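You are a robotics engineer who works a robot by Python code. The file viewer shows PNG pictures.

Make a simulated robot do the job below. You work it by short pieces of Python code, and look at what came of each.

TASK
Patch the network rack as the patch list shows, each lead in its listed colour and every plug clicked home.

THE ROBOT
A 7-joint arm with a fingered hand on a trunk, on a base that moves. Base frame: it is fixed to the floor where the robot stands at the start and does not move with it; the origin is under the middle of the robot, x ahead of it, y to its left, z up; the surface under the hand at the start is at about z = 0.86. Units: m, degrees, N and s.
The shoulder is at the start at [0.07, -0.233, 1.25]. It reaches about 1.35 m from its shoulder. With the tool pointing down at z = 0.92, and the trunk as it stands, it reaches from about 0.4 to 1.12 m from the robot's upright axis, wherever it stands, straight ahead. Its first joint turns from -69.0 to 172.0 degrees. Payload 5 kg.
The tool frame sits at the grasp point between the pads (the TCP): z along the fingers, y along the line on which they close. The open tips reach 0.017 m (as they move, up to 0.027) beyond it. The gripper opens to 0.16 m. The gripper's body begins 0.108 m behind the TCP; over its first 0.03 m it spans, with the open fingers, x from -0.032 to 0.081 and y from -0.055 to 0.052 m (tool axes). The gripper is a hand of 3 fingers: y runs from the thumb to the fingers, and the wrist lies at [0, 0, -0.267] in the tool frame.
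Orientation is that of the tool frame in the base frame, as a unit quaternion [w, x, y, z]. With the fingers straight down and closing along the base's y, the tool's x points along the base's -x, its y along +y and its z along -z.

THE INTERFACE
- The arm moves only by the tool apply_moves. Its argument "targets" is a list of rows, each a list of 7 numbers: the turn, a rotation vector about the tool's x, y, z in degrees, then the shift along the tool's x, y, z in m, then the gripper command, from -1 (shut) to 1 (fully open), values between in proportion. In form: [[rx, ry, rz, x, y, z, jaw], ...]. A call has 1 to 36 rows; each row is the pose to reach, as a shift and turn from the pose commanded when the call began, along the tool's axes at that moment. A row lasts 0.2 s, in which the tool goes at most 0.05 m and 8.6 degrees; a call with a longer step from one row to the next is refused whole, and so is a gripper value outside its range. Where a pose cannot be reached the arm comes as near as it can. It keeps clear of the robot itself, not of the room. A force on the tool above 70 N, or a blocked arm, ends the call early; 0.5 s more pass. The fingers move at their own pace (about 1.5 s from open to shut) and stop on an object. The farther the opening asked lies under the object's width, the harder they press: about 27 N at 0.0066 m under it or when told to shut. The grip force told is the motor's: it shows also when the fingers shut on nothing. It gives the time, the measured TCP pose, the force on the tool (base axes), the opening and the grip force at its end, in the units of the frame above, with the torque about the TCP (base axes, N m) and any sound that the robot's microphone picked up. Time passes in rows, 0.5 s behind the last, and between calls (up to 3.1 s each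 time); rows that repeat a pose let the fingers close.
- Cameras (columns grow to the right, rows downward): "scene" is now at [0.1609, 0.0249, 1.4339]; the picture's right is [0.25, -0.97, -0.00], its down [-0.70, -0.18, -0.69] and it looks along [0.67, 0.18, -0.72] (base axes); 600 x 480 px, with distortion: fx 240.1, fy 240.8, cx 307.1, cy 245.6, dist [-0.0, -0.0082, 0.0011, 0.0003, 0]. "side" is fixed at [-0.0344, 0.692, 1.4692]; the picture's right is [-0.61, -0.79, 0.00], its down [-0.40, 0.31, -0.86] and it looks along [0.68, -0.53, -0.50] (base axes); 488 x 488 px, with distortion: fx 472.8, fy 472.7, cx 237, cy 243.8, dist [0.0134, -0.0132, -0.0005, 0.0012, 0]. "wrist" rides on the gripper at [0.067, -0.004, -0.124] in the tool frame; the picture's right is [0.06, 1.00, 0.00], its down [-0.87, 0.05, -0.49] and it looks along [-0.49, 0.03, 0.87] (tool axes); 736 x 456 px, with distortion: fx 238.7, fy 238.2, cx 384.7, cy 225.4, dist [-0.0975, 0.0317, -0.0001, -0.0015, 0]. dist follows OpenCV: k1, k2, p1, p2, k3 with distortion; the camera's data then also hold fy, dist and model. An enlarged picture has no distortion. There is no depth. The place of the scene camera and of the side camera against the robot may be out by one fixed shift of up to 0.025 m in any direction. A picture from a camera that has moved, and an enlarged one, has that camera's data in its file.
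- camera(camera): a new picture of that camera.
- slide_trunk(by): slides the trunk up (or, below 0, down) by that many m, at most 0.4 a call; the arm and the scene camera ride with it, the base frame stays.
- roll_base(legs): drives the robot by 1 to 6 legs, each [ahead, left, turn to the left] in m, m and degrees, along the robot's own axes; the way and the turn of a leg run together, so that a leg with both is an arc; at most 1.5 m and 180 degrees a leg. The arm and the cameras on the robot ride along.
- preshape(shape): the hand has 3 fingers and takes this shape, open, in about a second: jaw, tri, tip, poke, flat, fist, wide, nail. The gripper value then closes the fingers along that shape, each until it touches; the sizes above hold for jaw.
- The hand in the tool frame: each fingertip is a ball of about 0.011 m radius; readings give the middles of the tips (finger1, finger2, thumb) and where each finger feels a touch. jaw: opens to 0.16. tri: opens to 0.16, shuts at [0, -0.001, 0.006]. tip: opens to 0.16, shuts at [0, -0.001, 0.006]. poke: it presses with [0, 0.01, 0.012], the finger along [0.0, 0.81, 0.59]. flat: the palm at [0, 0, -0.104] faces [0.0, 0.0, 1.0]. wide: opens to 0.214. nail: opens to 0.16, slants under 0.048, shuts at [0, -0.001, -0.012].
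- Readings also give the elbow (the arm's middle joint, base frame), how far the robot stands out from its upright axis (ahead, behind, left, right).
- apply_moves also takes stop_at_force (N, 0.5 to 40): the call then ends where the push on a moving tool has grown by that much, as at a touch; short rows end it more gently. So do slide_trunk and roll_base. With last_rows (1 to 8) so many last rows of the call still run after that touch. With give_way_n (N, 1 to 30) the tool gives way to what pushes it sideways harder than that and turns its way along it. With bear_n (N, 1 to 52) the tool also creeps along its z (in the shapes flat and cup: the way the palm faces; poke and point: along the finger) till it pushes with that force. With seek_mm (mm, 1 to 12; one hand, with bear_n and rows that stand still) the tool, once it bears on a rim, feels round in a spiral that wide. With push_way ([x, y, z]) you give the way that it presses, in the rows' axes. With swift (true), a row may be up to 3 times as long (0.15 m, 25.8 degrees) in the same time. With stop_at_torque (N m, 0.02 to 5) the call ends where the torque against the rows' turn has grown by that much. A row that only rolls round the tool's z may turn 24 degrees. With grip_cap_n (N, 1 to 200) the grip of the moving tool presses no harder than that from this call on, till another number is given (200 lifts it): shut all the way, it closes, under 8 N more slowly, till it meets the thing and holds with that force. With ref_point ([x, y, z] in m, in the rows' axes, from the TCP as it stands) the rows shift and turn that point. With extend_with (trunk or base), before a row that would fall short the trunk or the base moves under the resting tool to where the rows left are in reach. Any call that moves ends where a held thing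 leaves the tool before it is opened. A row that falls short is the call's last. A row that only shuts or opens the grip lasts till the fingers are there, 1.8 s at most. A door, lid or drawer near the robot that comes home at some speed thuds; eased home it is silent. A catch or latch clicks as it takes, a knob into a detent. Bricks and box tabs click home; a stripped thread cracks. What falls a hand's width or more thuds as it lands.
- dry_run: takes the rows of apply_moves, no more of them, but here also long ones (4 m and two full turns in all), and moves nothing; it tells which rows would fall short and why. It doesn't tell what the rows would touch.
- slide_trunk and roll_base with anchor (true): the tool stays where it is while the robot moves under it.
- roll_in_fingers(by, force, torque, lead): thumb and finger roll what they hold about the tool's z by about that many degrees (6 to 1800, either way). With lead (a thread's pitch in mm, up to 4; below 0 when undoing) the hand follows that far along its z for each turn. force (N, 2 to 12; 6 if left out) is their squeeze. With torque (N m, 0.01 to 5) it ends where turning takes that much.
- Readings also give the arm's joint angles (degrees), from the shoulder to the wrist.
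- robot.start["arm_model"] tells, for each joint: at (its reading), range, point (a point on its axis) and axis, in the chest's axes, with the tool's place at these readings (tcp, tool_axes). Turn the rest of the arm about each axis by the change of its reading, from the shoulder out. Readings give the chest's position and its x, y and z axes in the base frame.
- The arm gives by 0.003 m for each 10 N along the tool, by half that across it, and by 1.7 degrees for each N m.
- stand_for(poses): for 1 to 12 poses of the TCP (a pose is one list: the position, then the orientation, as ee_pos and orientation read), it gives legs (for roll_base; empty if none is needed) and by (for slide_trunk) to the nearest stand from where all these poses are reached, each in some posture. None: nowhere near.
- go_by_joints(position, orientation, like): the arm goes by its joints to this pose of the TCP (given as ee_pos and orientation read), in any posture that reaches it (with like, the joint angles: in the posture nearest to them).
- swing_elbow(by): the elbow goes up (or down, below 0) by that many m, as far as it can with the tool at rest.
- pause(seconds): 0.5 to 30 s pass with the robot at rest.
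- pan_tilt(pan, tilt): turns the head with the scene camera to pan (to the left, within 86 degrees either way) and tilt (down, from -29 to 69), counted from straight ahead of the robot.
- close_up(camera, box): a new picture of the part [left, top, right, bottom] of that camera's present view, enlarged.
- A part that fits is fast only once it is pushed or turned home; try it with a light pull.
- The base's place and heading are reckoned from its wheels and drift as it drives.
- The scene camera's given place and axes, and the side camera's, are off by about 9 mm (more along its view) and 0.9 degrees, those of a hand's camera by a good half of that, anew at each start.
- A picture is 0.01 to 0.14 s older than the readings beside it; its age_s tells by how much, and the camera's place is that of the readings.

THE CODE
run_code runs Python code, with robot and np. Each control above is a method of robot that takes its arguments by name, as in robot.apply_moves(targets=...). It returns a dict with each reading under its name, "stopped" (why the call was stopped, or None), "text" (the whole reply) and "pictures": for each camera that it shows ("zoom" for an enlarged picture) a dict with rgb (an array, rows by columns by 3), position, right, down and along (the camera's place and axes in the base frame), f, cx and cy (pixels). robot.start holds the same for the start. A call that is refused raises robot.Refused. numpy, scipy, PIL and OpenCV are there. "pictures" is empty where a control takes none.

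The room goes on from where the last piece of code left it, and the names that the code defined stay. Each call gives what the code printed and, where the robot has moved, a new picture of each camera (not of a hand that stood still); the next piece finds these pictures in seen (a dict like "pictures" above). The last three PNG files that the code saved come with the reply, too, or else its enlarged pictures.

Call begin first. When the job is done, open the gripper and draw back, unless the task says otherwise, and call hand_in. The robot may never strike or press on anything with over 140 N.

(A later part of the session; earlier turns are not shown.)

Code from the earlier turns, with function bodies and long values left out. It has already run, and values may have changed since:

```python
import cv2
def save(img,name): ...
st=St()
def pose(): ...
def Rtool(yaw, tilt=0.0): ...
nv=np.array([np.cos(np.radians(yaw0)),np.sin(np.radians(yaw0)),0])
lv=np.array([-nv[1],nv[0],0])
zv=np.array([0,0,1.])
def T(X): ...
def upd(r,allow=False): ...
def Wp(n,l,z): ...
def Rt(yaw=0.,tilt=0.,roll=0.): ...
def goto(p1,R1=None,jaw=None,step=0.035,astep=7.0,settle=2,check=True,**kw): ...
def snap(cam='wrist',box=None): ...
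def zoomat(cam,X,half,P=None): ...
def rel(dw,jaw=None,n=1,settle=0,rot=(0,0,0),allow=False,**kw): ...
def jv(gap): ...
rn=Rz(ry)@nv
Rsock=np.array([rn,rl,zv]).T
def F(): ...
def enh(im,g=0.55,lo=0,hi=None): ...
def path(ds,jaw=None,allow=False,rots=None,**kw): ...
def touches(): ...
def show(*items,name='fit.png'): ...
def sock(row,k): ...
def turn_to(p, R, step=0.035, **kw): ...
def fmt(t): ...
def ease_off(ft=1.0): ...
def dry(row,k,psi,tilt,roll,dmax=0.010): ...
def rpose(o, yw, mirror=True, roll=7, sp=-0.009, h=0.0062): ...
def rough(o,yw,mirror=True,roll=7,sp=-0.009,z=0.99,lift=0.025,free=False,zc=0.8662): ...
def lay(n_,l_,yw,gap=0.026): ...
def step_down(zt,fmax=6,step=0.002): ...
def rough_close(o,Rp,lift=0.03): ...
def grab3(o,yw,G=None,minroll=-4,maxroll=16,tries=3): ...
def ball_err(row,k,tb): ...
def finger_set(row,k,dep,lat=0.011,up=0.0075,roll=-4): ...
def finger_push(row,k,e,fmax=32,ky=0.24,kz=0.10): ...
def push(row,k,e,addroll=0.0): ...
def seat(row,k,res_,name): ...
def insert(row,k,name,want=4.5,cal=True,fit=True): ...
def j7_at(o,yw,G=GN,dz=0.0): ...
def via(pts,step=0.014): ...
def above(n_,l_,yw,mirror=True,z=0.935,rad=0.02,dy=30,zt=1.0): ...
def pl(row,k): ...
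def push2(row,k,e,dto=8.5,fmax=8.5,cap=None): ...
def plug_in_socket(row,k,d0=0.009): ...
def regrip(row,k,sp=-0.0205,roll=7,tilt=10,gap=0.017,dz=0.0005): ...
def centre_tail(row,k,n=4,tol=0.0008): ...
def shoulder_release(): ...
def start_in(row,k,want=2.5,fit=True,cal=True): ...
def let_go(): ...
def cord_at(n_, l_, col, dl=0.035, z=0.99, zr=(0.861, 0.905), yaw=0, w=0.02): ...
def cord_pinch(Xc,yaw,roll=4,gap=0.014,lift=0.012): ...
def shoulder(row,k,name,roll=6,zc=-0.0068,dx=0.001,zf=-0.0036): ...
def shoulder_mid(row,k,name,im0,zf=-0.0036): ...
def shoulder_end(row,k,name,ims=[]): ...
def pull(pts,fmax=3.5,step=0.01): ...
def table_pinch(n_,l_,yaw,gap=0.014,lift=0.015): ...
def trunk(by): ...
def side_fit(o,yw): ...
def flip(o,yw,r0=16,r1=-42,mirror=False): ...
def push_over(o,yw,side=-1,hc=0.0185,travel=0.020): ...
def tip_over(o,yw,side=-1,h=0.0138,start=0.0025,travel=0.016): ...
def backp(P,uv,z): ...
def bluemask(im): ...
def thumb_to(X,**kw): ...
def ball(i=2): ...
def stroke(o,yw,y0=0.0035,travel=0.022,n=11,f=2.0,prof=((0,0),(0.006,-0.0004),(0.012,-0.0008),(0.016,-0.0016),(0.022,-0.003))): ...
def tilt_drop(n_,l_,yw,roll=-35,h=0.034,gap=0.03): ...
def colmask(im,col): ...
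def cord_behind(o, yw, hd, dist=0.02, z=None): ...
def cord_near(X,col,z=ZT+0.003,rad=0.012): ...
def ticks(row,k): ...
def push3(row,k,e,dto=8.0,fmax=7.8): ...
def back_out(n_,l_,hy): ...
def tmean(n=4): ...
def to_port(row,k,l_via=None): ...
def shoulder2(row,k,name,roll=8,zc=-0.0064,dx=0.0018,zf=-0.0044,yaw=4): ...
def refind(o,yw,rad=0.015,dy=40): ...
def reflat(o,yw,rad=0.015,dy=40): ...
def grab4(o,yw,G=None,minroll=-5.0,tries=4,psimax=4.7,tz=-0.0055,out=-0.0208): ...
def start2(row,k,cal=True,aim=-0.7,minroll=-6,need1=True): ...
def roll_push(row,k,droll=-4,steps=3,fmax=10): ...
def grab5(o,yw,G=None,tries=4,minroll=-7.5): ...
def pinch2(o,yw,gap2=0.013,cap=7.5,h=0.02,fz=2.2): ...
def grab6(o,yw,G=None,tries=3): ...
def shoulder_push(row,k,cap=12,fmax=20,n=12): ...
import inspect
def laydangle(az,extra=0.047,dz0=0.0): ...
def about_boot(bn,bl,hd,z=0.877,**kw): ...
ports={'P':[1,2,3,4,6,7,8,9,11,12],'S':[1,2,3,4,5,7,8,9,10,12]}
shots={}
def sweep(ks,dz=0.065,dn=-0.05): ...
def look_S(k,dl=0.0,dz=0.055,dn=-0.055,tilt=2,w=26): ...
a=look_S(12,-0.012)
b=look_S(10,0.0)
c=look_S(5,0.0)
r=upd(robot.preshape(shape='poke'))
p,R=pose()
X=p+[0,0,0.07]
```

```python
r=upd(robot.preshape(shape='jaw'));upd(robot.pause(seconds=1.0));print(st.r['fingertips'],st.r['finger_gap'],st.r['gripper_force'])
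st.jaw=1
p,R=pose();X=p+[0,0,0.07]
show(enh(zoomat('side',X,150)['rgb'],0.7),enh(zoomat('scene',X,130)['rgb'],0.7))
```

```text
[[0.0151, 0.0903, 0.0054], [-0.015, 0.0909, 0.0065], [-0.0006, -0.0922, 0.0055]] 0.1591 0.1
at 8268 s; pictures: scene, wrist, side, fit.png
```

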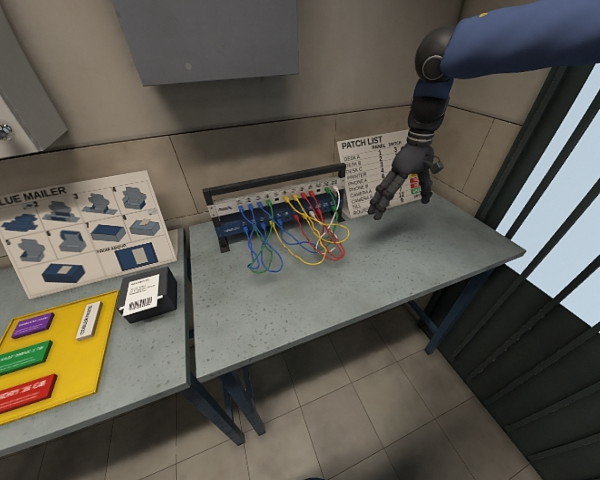

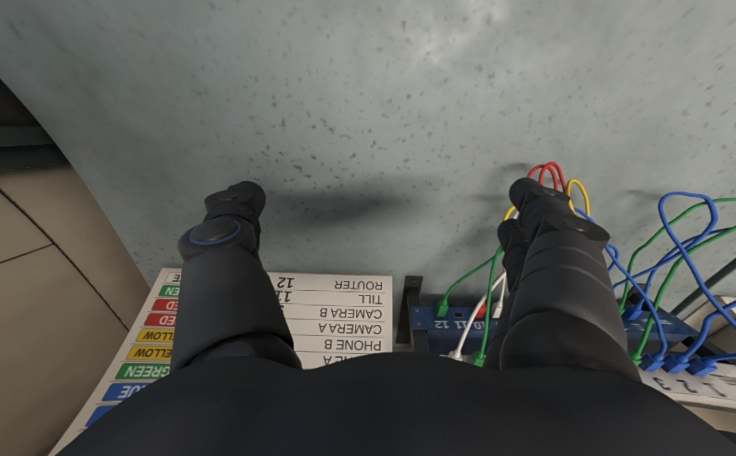

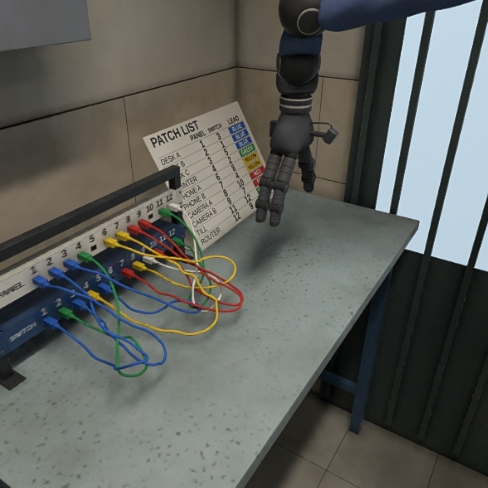

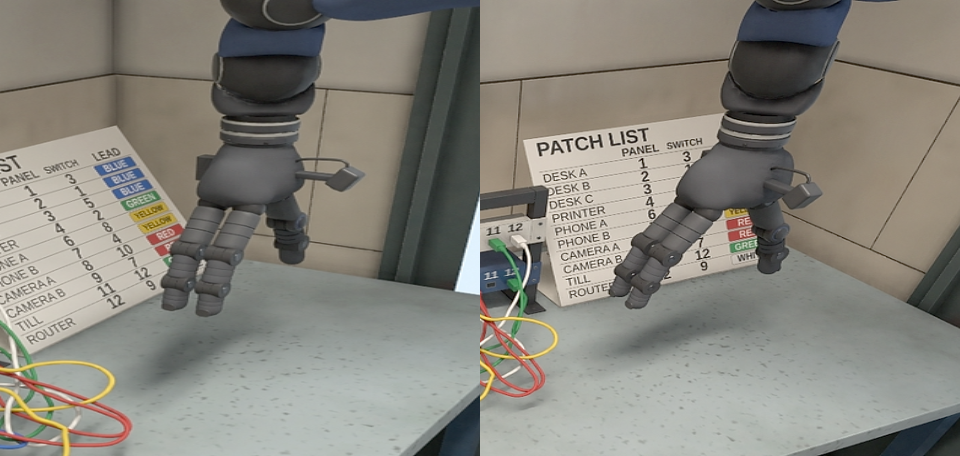

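```python
TH=np.array(st.r['fingertips'][2])
def thumb_to(X,R,**kw): return goto(np.array(X)-R@TH,R,jaw=1,**kw)
def thumb_rel(row,k):
    p,R=pose();return Rsock.T@(p+R@np.array(st.r['fingertips'][2])-sock(row,k))*1000
Rth=Rt(128,0,0);c=sock('S',12)
turn_to(c+Rsock@[-0.08,-0.05,0.12]-Rth@TH,Rth,jaw=1)
thumb_to(c+Rsock@[-0.065,-0.035,0.02],Rth,step=0.012,settle=2,stop_at_force=3)
thumb_to(c+Rsock@[-0.044,-0.0115,0.0098],Rth,step=0.006,settle=3,stop_at_force=3);upd(robot.pause(seconds=0.6))
print(thumb_rel('S',12),F(),fmt(touches()),T(np.array(st.r['elbow'])))
X=c-rn*0.025
show(enh(zoomat('wrist',X,90)['rgb'],0.6),enh(zoomat('side',X,50)['rgb'],0.7),enh(zoomat('scene',X,36)['rgb'],0.7))
```

```text
[-42.0098 -13.4895   9.3316] [ 0.  -0.2  0.1] [None, None, None] [ 0.3268 -0.2403  1.4474]
at 8282 s; pictures: scene, wrist, side, fit.png
```

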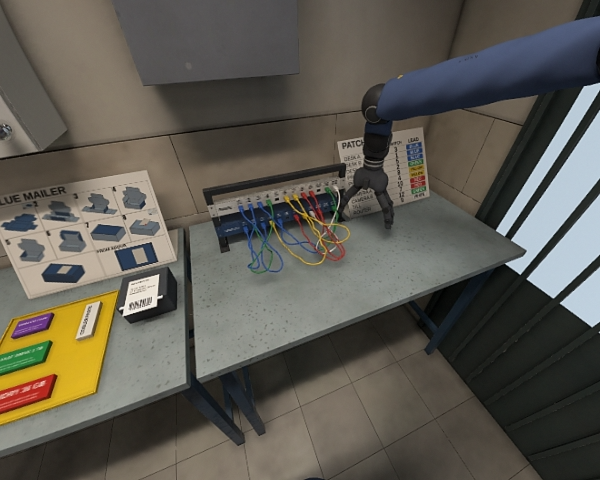

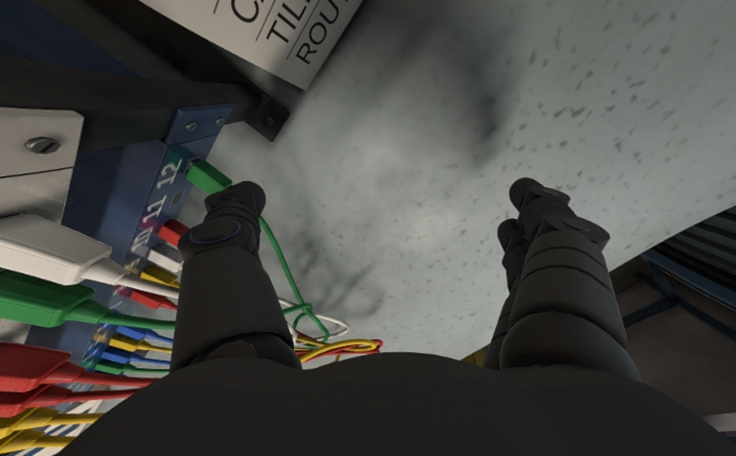

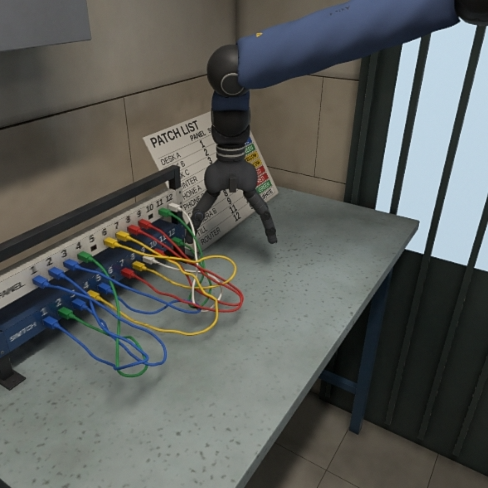

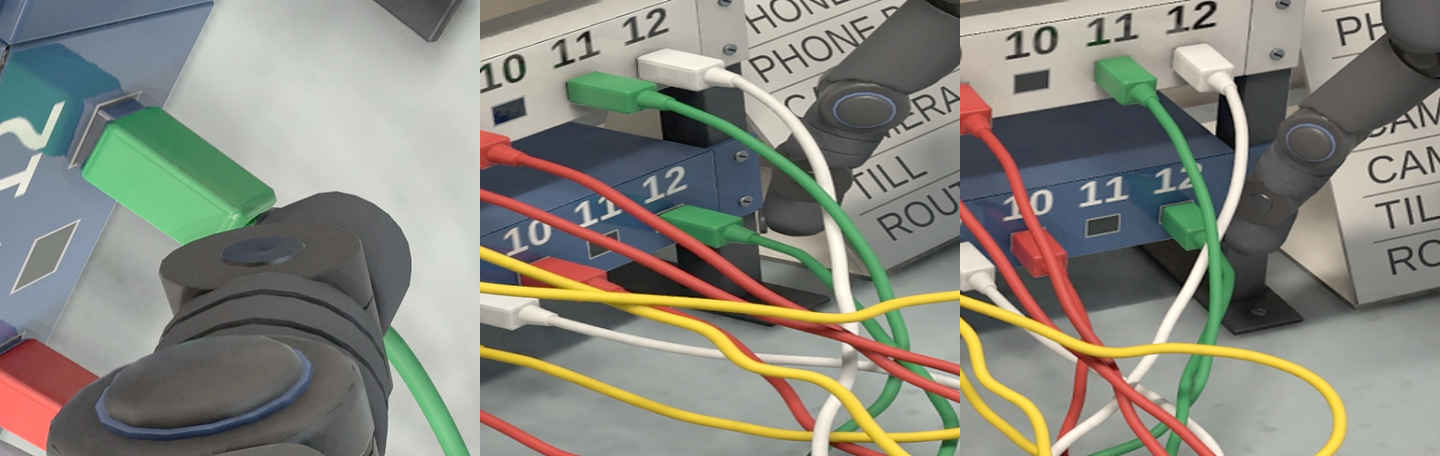

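```python
def press(row,k,y,z,fmax=9,xmax=-29.5,step=0.0007,n=24):
    for i in range(n):
        e=thumb_rel(row,k);f=Rsock.T@(nv*F()[0]+lv*F()[1]+zv*F()[2])
        print(e.round(1),f.round(1),fmt(touches())[2] if False else touches()[2] is not None,st.r.get('sound',''))
        if f[0]<-fmax or np.linalg.norm(f)>fmax+4 or e[0]>xmax: break
        g=0.5 if np.linalg.norm(f)<1.5 else 0.0
        rel(Rsock@[step*(1.6 if g else 1),np.clip((y-e[1])*g,-1,1)*0.001,np.clip((z-e[2])*g,-1,1)*0.001],n=1,settle=3)
X=sock('S',12)-rn*0.012
a=enh(zoomat('wrist',X,70)['rgb'],0.6)
press('S',12,-11.0,9.4)
show(a,enh(zoomat('wrist',X,70)['rgb'],0.6),enh(zoomat('side',X,36)['rgb'],0.7));print(fmt(touches()))
```

```text
[-42.  -13.5   9.3] [ 0.  -0.2  0.1] False 
[-41.3 -12.7   7.6] [ 0.3  0.4 -0.1] False 
[-39.8 -11.8   8.8] [ 0.1 -0.4 -0.2] True 
[-37.7  -9.8  10.3] [-1.  -0.3  1. ] True 
[-37.6 -12.    9.5] [-0.2 -0.   0.8] True 
[-37.2 -11.7   8.7] [-0.6 -0.4  1.6] True 
[-36.   -9.8  10.2] [-0.4 -0.4  0.7] True 
[-36.  -13.2   9.7] [-0.9 -0.5  0.3] True 
[-35.4 -11.    9.3] [-2.8 -1.5  1.3] True 
[-35.5 -11.6   9.3] [-4.7 -1.7  1.4] True 
[-35.2 -10.6  10.5] [-4.9 -2.   0.9] True 
[-35.  -10.2   9.6] [-7.4 -2.8  2. ] True 
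[-36.  -11.5   9.2] [-9.3 -3.8  2.3] True 
[None, None, [1.2, -101.3, 14.2]]
at 8295 s; pictures: scene, wrist, side, fit.png
```

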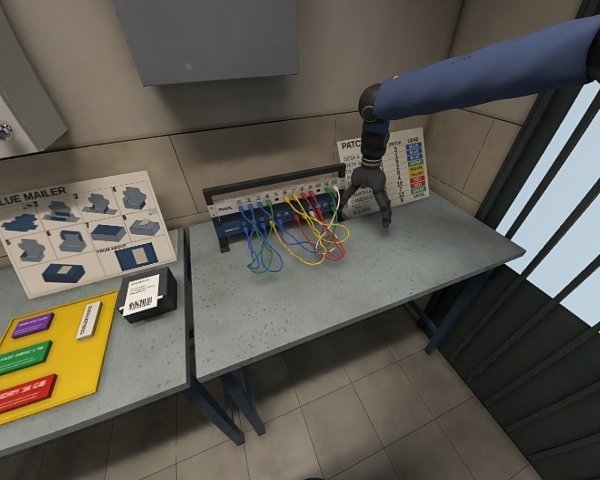

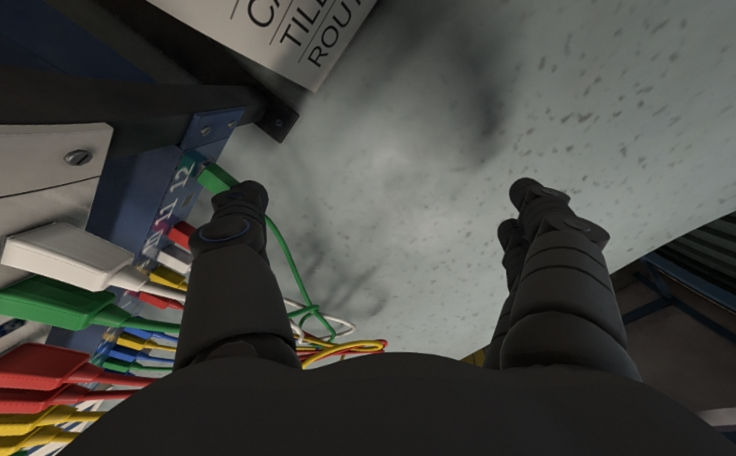

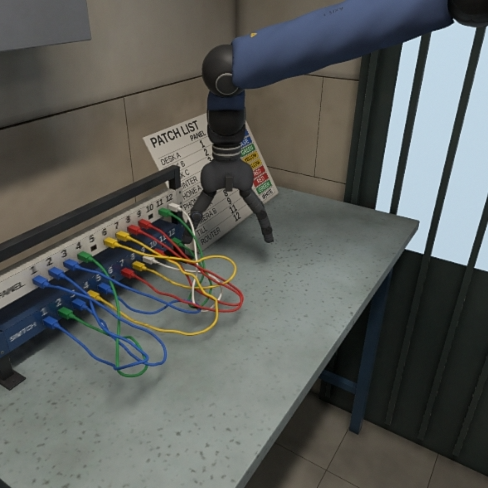

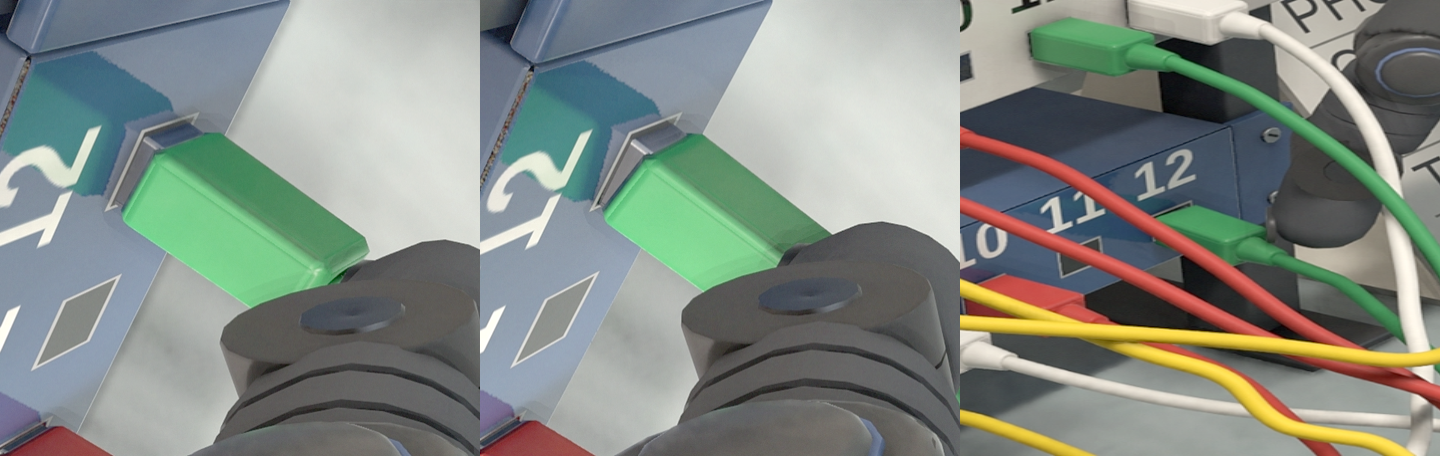

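```python
def press2(row,k,fmax=20,step=0.0007,n=16,xmax=-30.5):
    for i in range(n):
        f=Rsock.T@(nv*F()[0]+lv*F()[1]+zv*F()[2])
        if f[0]<-fmax or np.linalg.norm(f)>fmax+4: break
        r=rel(Rsock@[step,np.clip(f[1]*0.00005,-.0002,.0002),np.clip(f[2]*0.00005,-.0002,.0002)],n=1,settle=3)
        e=thumb_rel(row,k);f2=Rsock.T@(nv*F()[0]+lv*F()[1]+zv*F()[2]);print(e.round(1),f2.round(1),fmt(touches()))
        if e[0]>xmax or f2[0]>f[0]+4: break
press2('S',12,fmax=18)
show(a,enh(zoomat('wrist',X,70)['rgb'],0.6),enh(zoomat('side',X,36)['rgb'],0.7))
```

```text
[-35.  -11.7   8.7] [-10.3  -4.1   2.9] [None, None, [0.4, -103.3, 11.6]]
[-33.9  -9.9   9.4] [-11.   -4.1   2.2] [None, None, [-0.4, -102.1, 10.2]]
[-34.7 -10.3  10.1] [-11.1  -4.6   2.7] [None, None, [-0.7, -101.8, 10.2]]
[-32.7 -11.6   9. ] [-9.6 -3.3  1.4] [None, None, [-1.5, -102.5, 10.6]]
[-32.5 -12.4  10.5] [-9.6 -4.1  1.3] [None, None, [-1.4, -103.4, 12.4]]
[-31.7 -13.   10.7] [-10.6  -4.8   1.6] [None, None, [-2.9, -102.4, 13.0]]
[-29.5 -13.4   9.3] [-12.   -5.3   2.5] [None, None, [-1.6, -102.2, 14.5]]
at 8301 s; pictures: scene, wrist, side, fit.png
```

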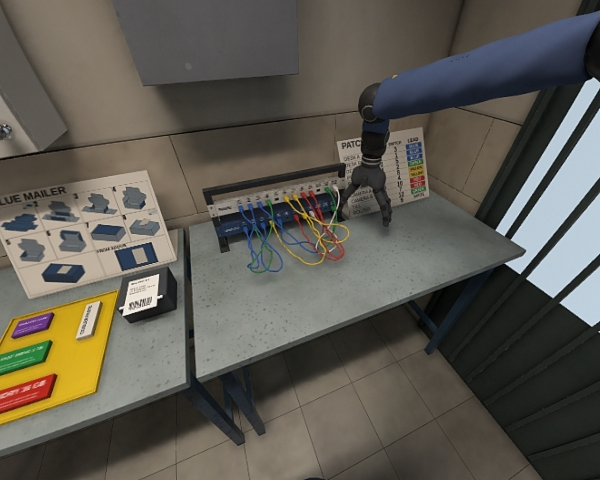

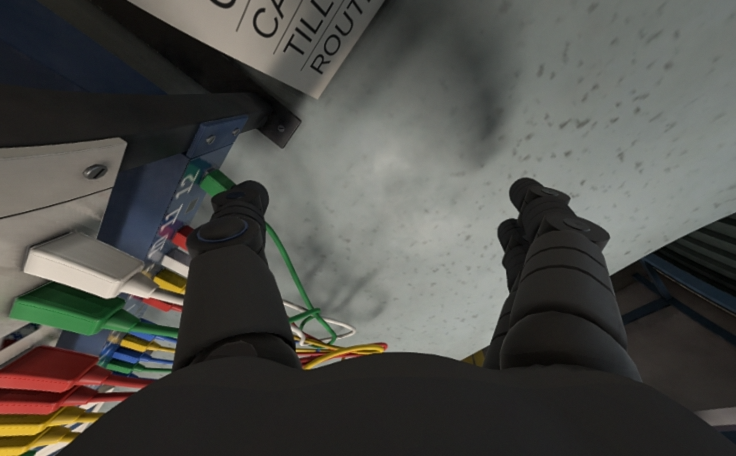

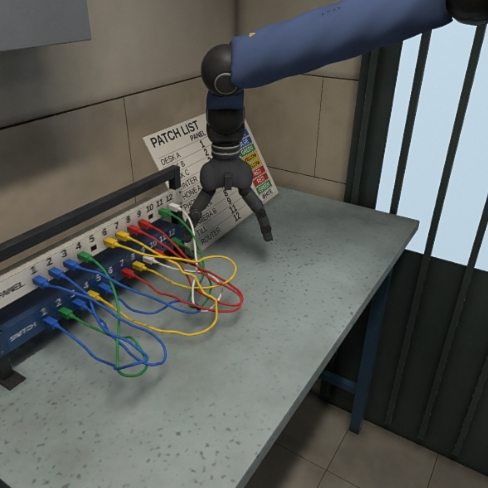

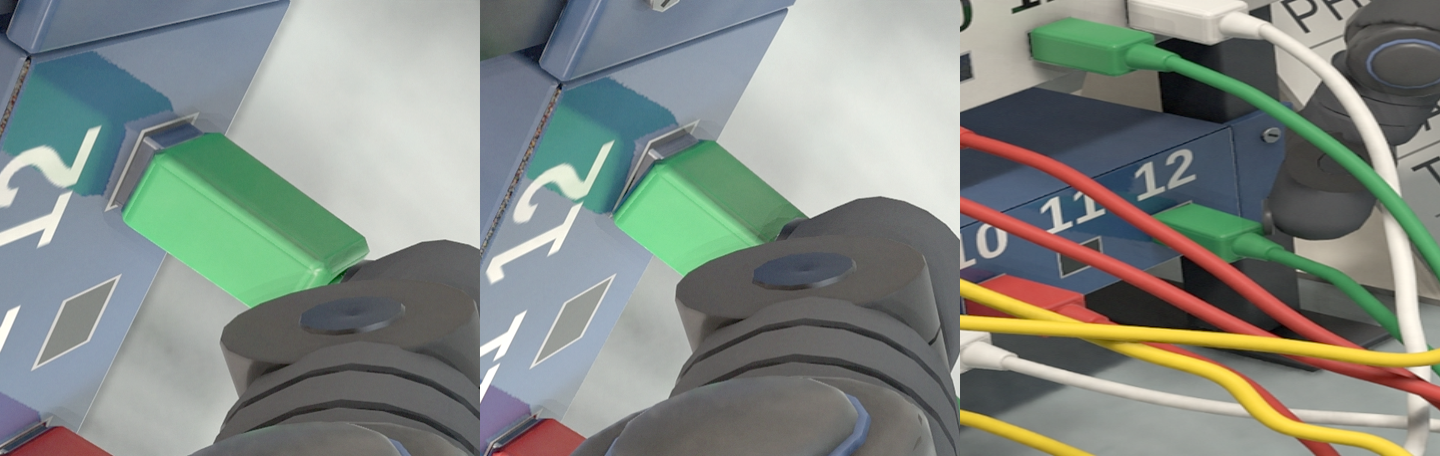

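```python
def thumb_off(lat=-1):
    path([Rsock@[-0.002*i,lat*0.0012*i,0.001*i] for i in (1,2,3,5,7,9,11,11)],stop_at_force=6)
    p,R=pose();goto(p+Rsock@[-0.01,lat*0.01,0.11],R,step=0.015,settle=0,stop_at_force=4)
thumb_off()
p,R=pose();turn_to(sock('P',12)+Rsock@[-0.09,-0.03,0.09],Rsock@Rtool(0,2),jaw=jv(0.07))
a=look_S(12,-0.02);b=look_S(10,0.0)
show(a,b)
```

```text
at 8321 s; pictures: scene, wrist, side, fit.png
```

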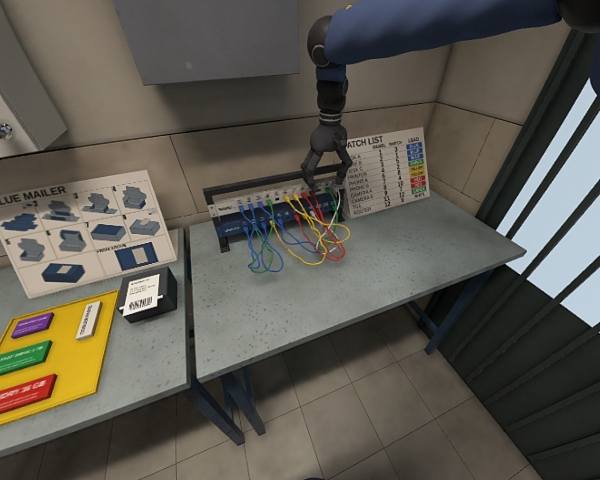

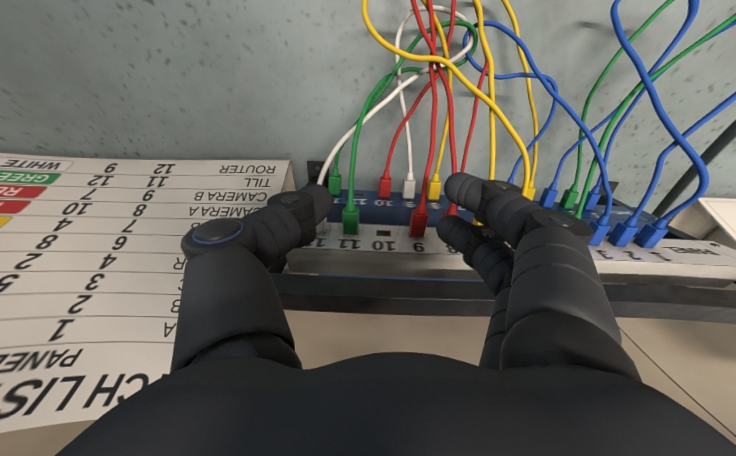

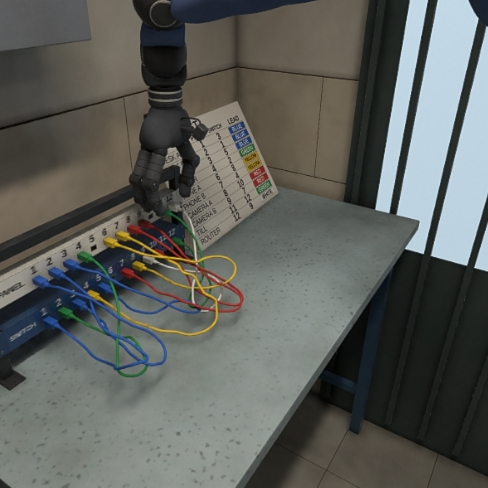

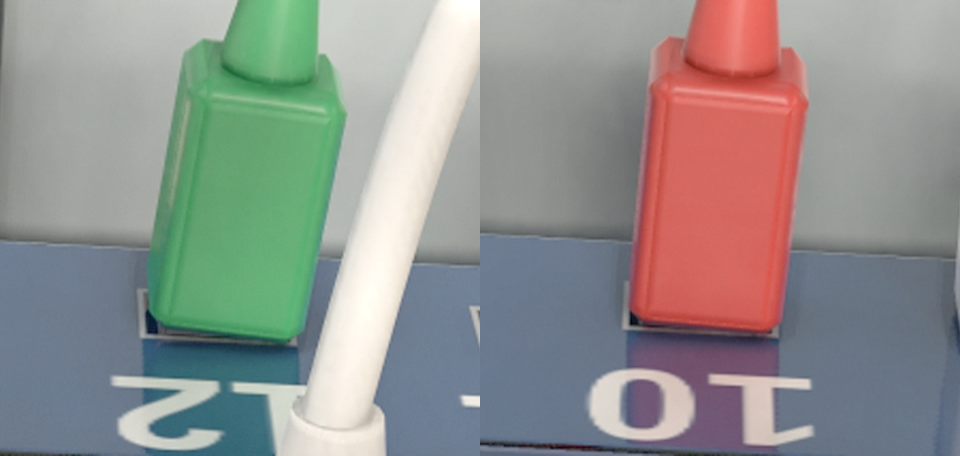

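```python
Rth=Rt(80,0,0);c=sock('S',5)
p,R=pose();goto(p+Rsock@[-0.04,0,0.03],R,jaw=1,settle=1)
turn_to(c+Rsock@[-0.060,0,0.15]-Rth@TH,Rth,jaw=1)
thumb_to(c+Rsock@[-0.052,-0.002,0.07],Rth,step=0.01,settle=1,stop_at_force=2.5);print(F(),fmt(touches()))
thumb_to(c+Rsock@[-0.048,-0.007,0.022],Rth,step=0.008,settle=1,stop_at_force=2.5);print(F(),fmt(touches()))
thumb_to(c+Rsock@[-0.044,-0.0108,0.0098],Rth,step=0.006,settle=3,stop_at_force=2.5);upd(robot.pause(seconds=0.6))
print(thumb_rel('S',5),F(),fmt(touches()))
X=c-rn*0.02
a=enh(zoomat('wrist',X,80)['rgb'],0.6)
show(a,enh(zoomat('side',X,60)['rgb'],0.7),enh(zoomat('scene',X,46)['rgb'],0.7))
```

```text
[-0.  -0.6 -0.1] [None, None, None]
[-0.1 -0.7 -0.3] [None, None, None]
[-44.7074 -11.8574  11.4992] [ 0.2 -0.2  0.2] [None, None, None]
at 8336 s; pictures: scene, wrist, side, fit.png
```

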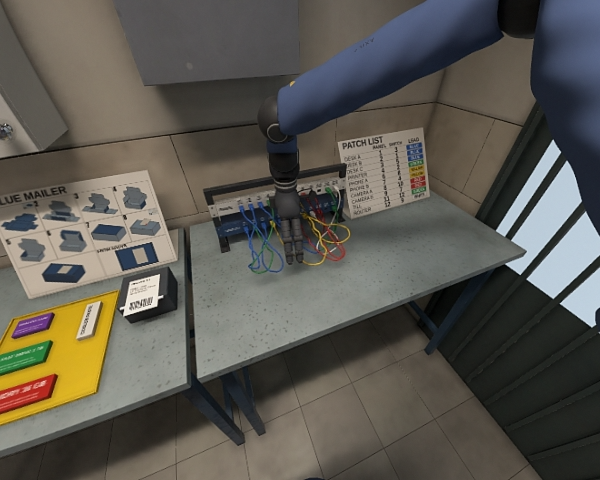

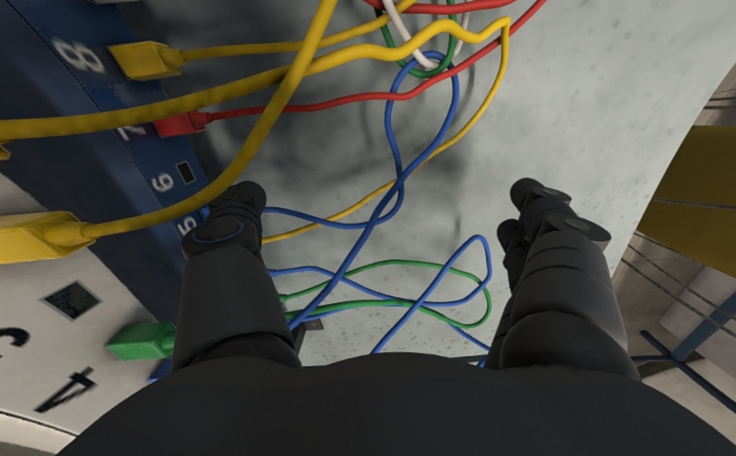

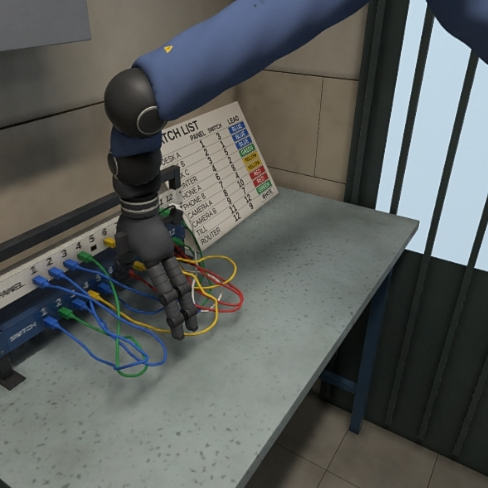

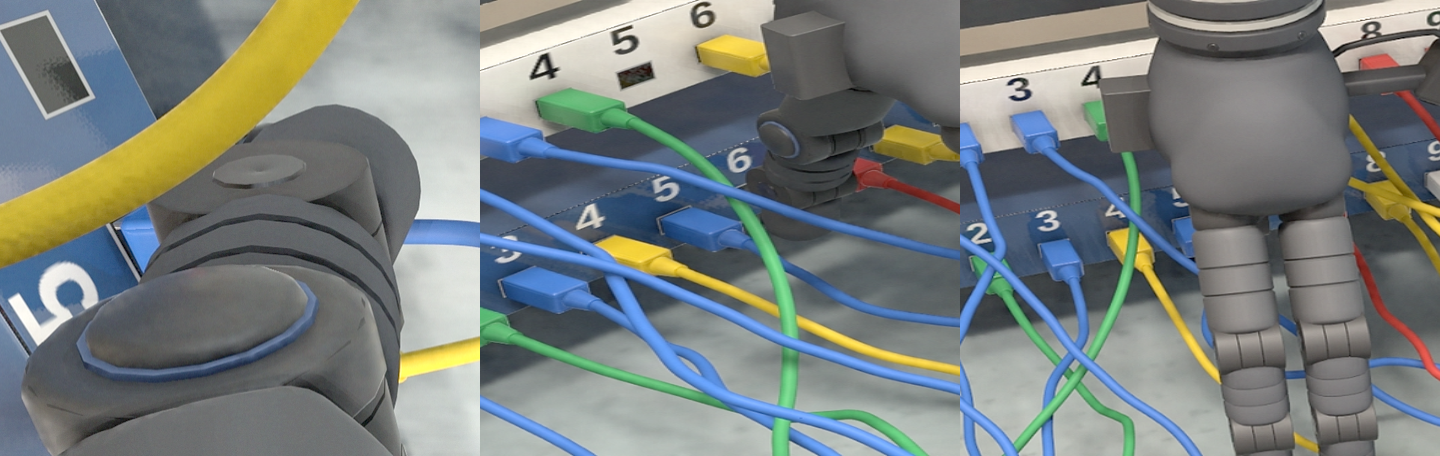

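```python
X=sock('S',5)-rn*0.015
a=enh(zoomat('side',X,30)['rgb'],0.7)
press('S',5,-10.3,9.0)
b=enh(zoomat('side',X,30)['rgb'],0.7)
show(a,b);print(fmt(touches()))
```

```text
[-44.7 -11.9  11.5] [ 0.2 -0.2  0.2] False 
[-42.8 -10.6  10.4] [-0.4 -0.2 -0.1] False 
[-41.1 -10.6  10.2] [ 0.  -0.1  0.2] False 
[-41.2  -8.6   9. ] [ 0.1 -0.5 -0.3] False 
[-39.2  -9.1   8. ] [-0.1 -0.   0.2] False 
[-39.3 -11.8   9.4] [0.4 0.3 0.1] False 
[-36.8 -10.7   9.1] [ 0.5 -0.3 -0.1] False 
[-35.4 -11.2   9.4] [-0.1 -1.  -0.2] True 
[-36.  -10.9   8.2] [-0.3 -0.6 -0.1] True 
[-34.2 -10.    9.8] [-1.3 -1.5  0.2] True 
[-33.9 -11.    9.5] [-3.2 -1.9  1.6] True 
[-33.4 -11.9   9.3] [-3.4 -1.4  0.7] True 
[-31.  -10.7  10.2] [-4.8 -1.6  2. ] True 
[-30.5 -10.8  10.9] [-1.6 -1.8  2.1] True 
[-31.  -10.2  10.8] [ 0.4 -1.4  2.1] True 
[-30.8 -10.1  10.6] [-0.4 -1.9  1.9] True 
[-30.6 -11.4  10.5] [-2.  -1.2  1.4] True 
[-30.6 -12.6  10.7] [-2.7 -1.4  1.5] True 
[-25.8 -11.6  12.5] [-1.1 -0.8  1.2] True 
[None, None, [-5.7, -92.6, 11.6]]
at 8353 s; pictures: scene, wrist, side, fit.png
```

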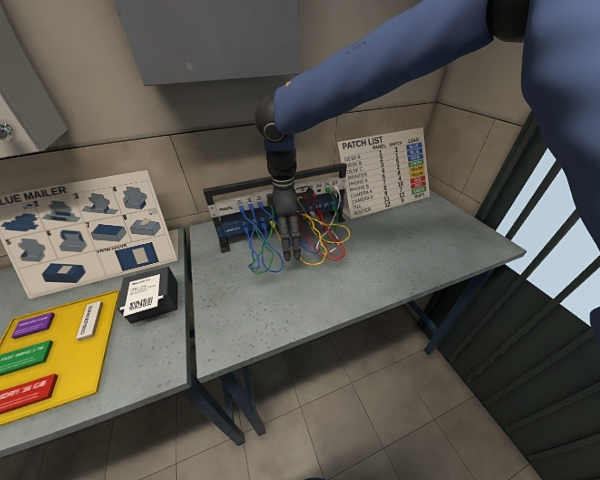

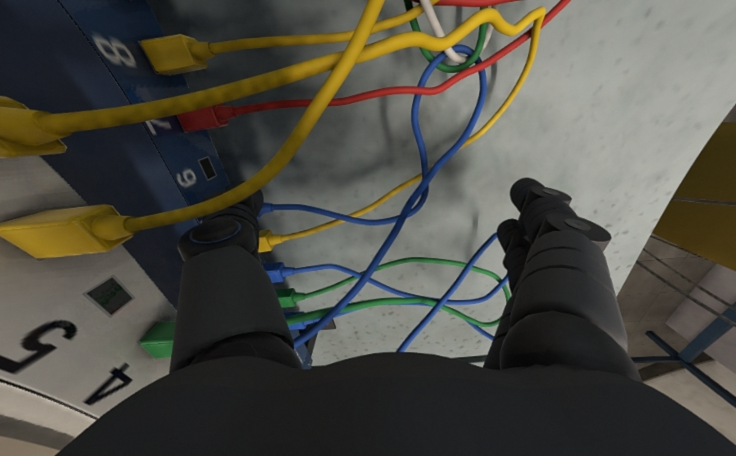

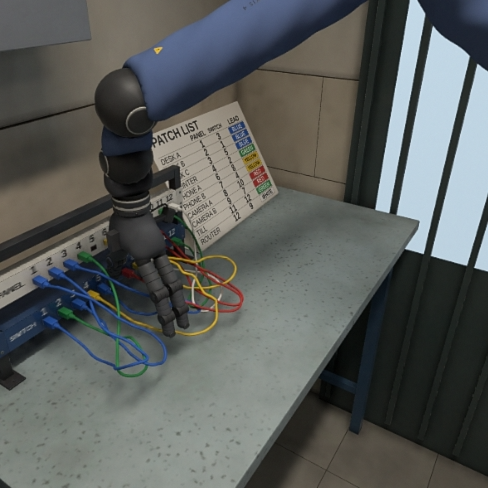

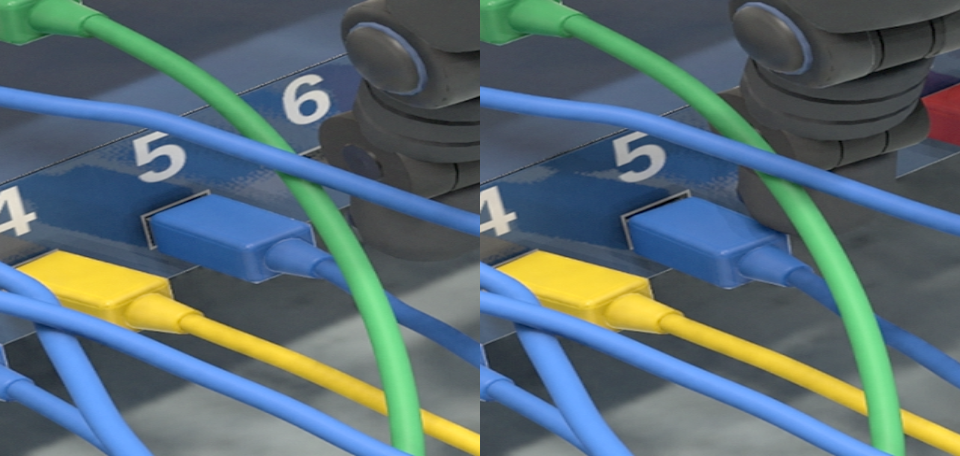

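```python
path([Rsock@d for d in ([0,-0.001,0.002],[0,-0.002,0.004],[-0.004,-0.002,0.005],[-0.010,-0.002,0.005],[-0.016,-0.002,0.005],[-0.016,-0.002,0.005])],stop_at_force=5)
thumb_to(c+Rsock@[-0.043,-0.009,0.0078],Rth,step=0.004,settle=3,stop_at_force=3);upd(robot.pause(seconds=0.5))
a=enh(zoomat('side',X,30)['rgb'],0.7)
press('S',5,-8.6,7.2,fmax=11,xmax=-30)
b=enh(zoomat('side',X,30)['rgb'],0.7)
show(a,b);print(fmt(touches()))
```

```text
[-43.7  -7.5   7.3] [0.4 0.1 0. ] False 
[-41.6  -8.    9.1] [-0.1 -0.   0.1] False 
[-41.1  -8.5   8.4] [-0.2  0.1 -0.2] False 
[-38.1  -8.9   8.1] [ 0.  -0.3  0.4] False 
[-38.9  -7.7   8. ] [-0.6 -0.3  0.4] True 
[-38.1 -10.5   6.5] [-1.3  0.1  0. ] True 
[-37.1  -7.7   6.2] [-3.8 -0.6  1. ] True 
[-37.7  -6.7   5.8] [-5.5 -0.9  0.6] True 
[-36.5  -7.1   3.8] [-7.8 -0.8  0.9] True 
[-36.4  -7.8   6.1] [-9.5 -0.6  1.5] True 
[-35.8 -10.1   6.3] [-10.6  -1.4   1.8] True 
[-36.   -9.4   8.2] [-12.7  -2.1   2.4] True 
[None, None, [-7.0, -101.1, 7.4]]
at 8369 s; pictures: scene, wrist, side, fit.png
```

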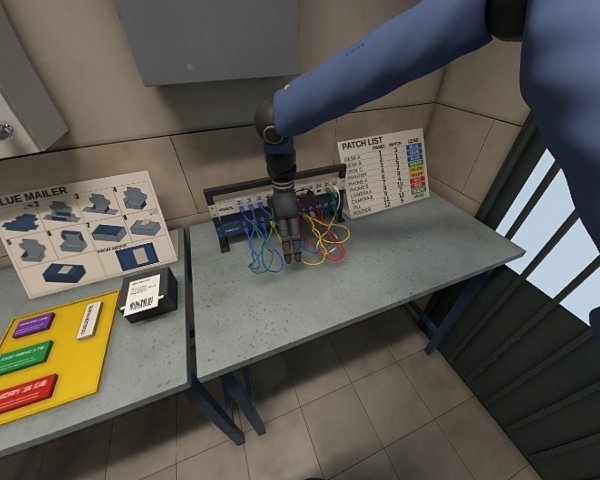

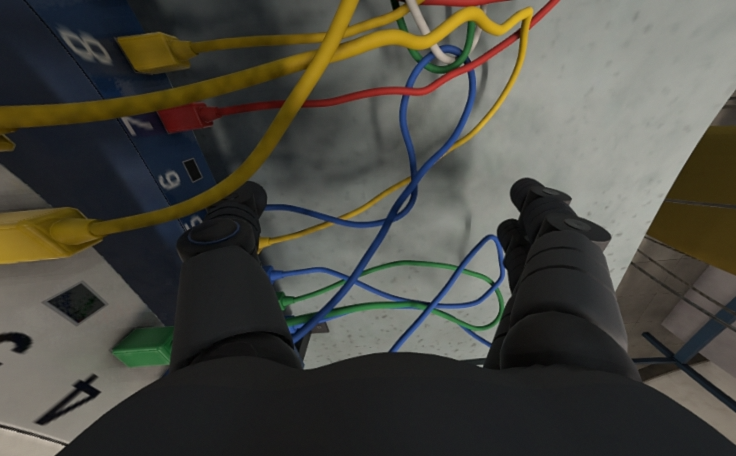

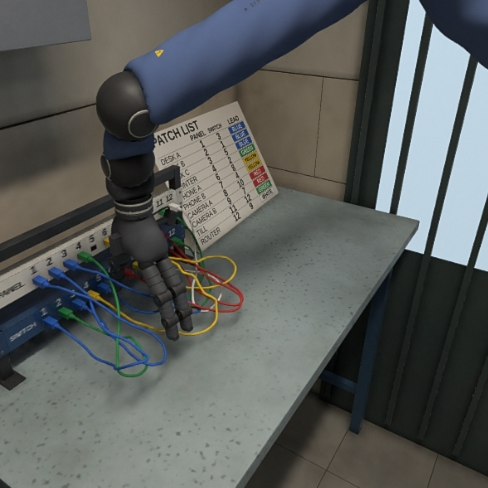

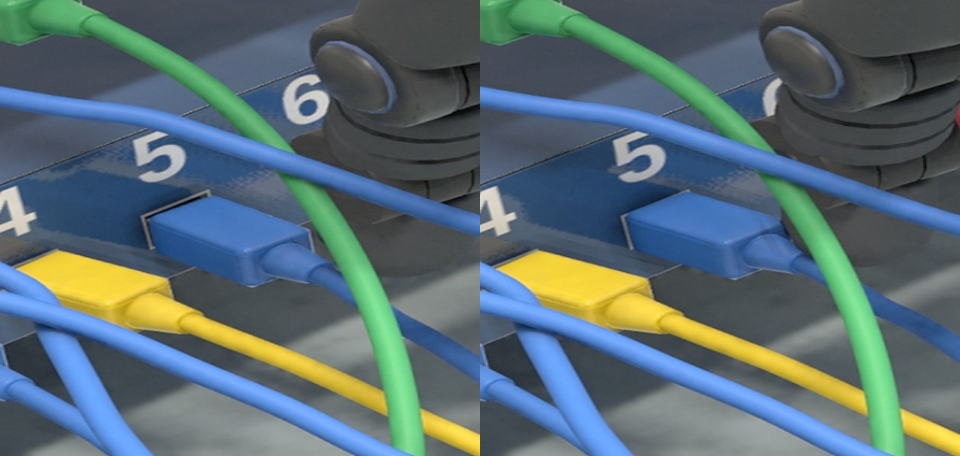

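```python
path([Rsock@[-0.002*i,-0.0003*i,0.0008*i] for i in (1,2,3,4,5,6,7,7)],stop_at_force=6)
thumb_to(c+Rsock@[-0.052,-0.002,0.07],Rth,step=0.01,settle=0,stop_at_force=2.5);print(F(),fmt(touches()))
thumb_to(c+Rsock@[-0.060,0,0.15],Rth,step=0.012,settle=1,stop_at_force=2.5);print(F(),fmt(touches()))
turn_to(sock('P',5)+Rsock@[-0.09,0,0.09],Rsock@Rtool(0,2),jaw=1)
shots2={}
def gapshot(row,k,W):
    Z=zoomat('wrist',sock(row,k)-rn*0.006,26 if row=='S' else 34,W);im=cv2.resize(enh(Z['rgb'],0.65),(288,274),interpolation=cv2.INTER_AREA).copy();cv2.putText(im,row+str(k),(4,22),0,0.7,(255,0,255),2);return im
for k,dl in ((1,0.022),(2,-0.016),(3,0.016),(4,-0.02),(5,0.0),(6,0.0),(7,0.018),(8,0.016),(9,-0.02),(10,0.0),(11,0),(12,-0.02)):
    goto(sock('P',k)+Rsock@[-0.058,dl,0.062],Rsock@Rtool(0,2),jaw=jv(0.09),step=0.02,settle=3,stop_at_force=4);upd(robot.pause(seconds=0.6));W=snap()
    for row in 'PS':
        if k in ports[row]: shots2[row+str(k)]=gapshot(row,k,W)
for row in 'PS':
    ims=[shots2[row+str(k)] for k in ports[row]]
    save(np.vstack([np.hstack(ims[:5]),np.hstack(ims[5:])]),'all%s.png'%row)
```

```text
[0.3 0.1 0.4] [None, None, None]
[0.2 0.3 0. ] [None, None, None]
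at 8419 s; pictures: scene, wrist, side, allP.png, allS.png
```

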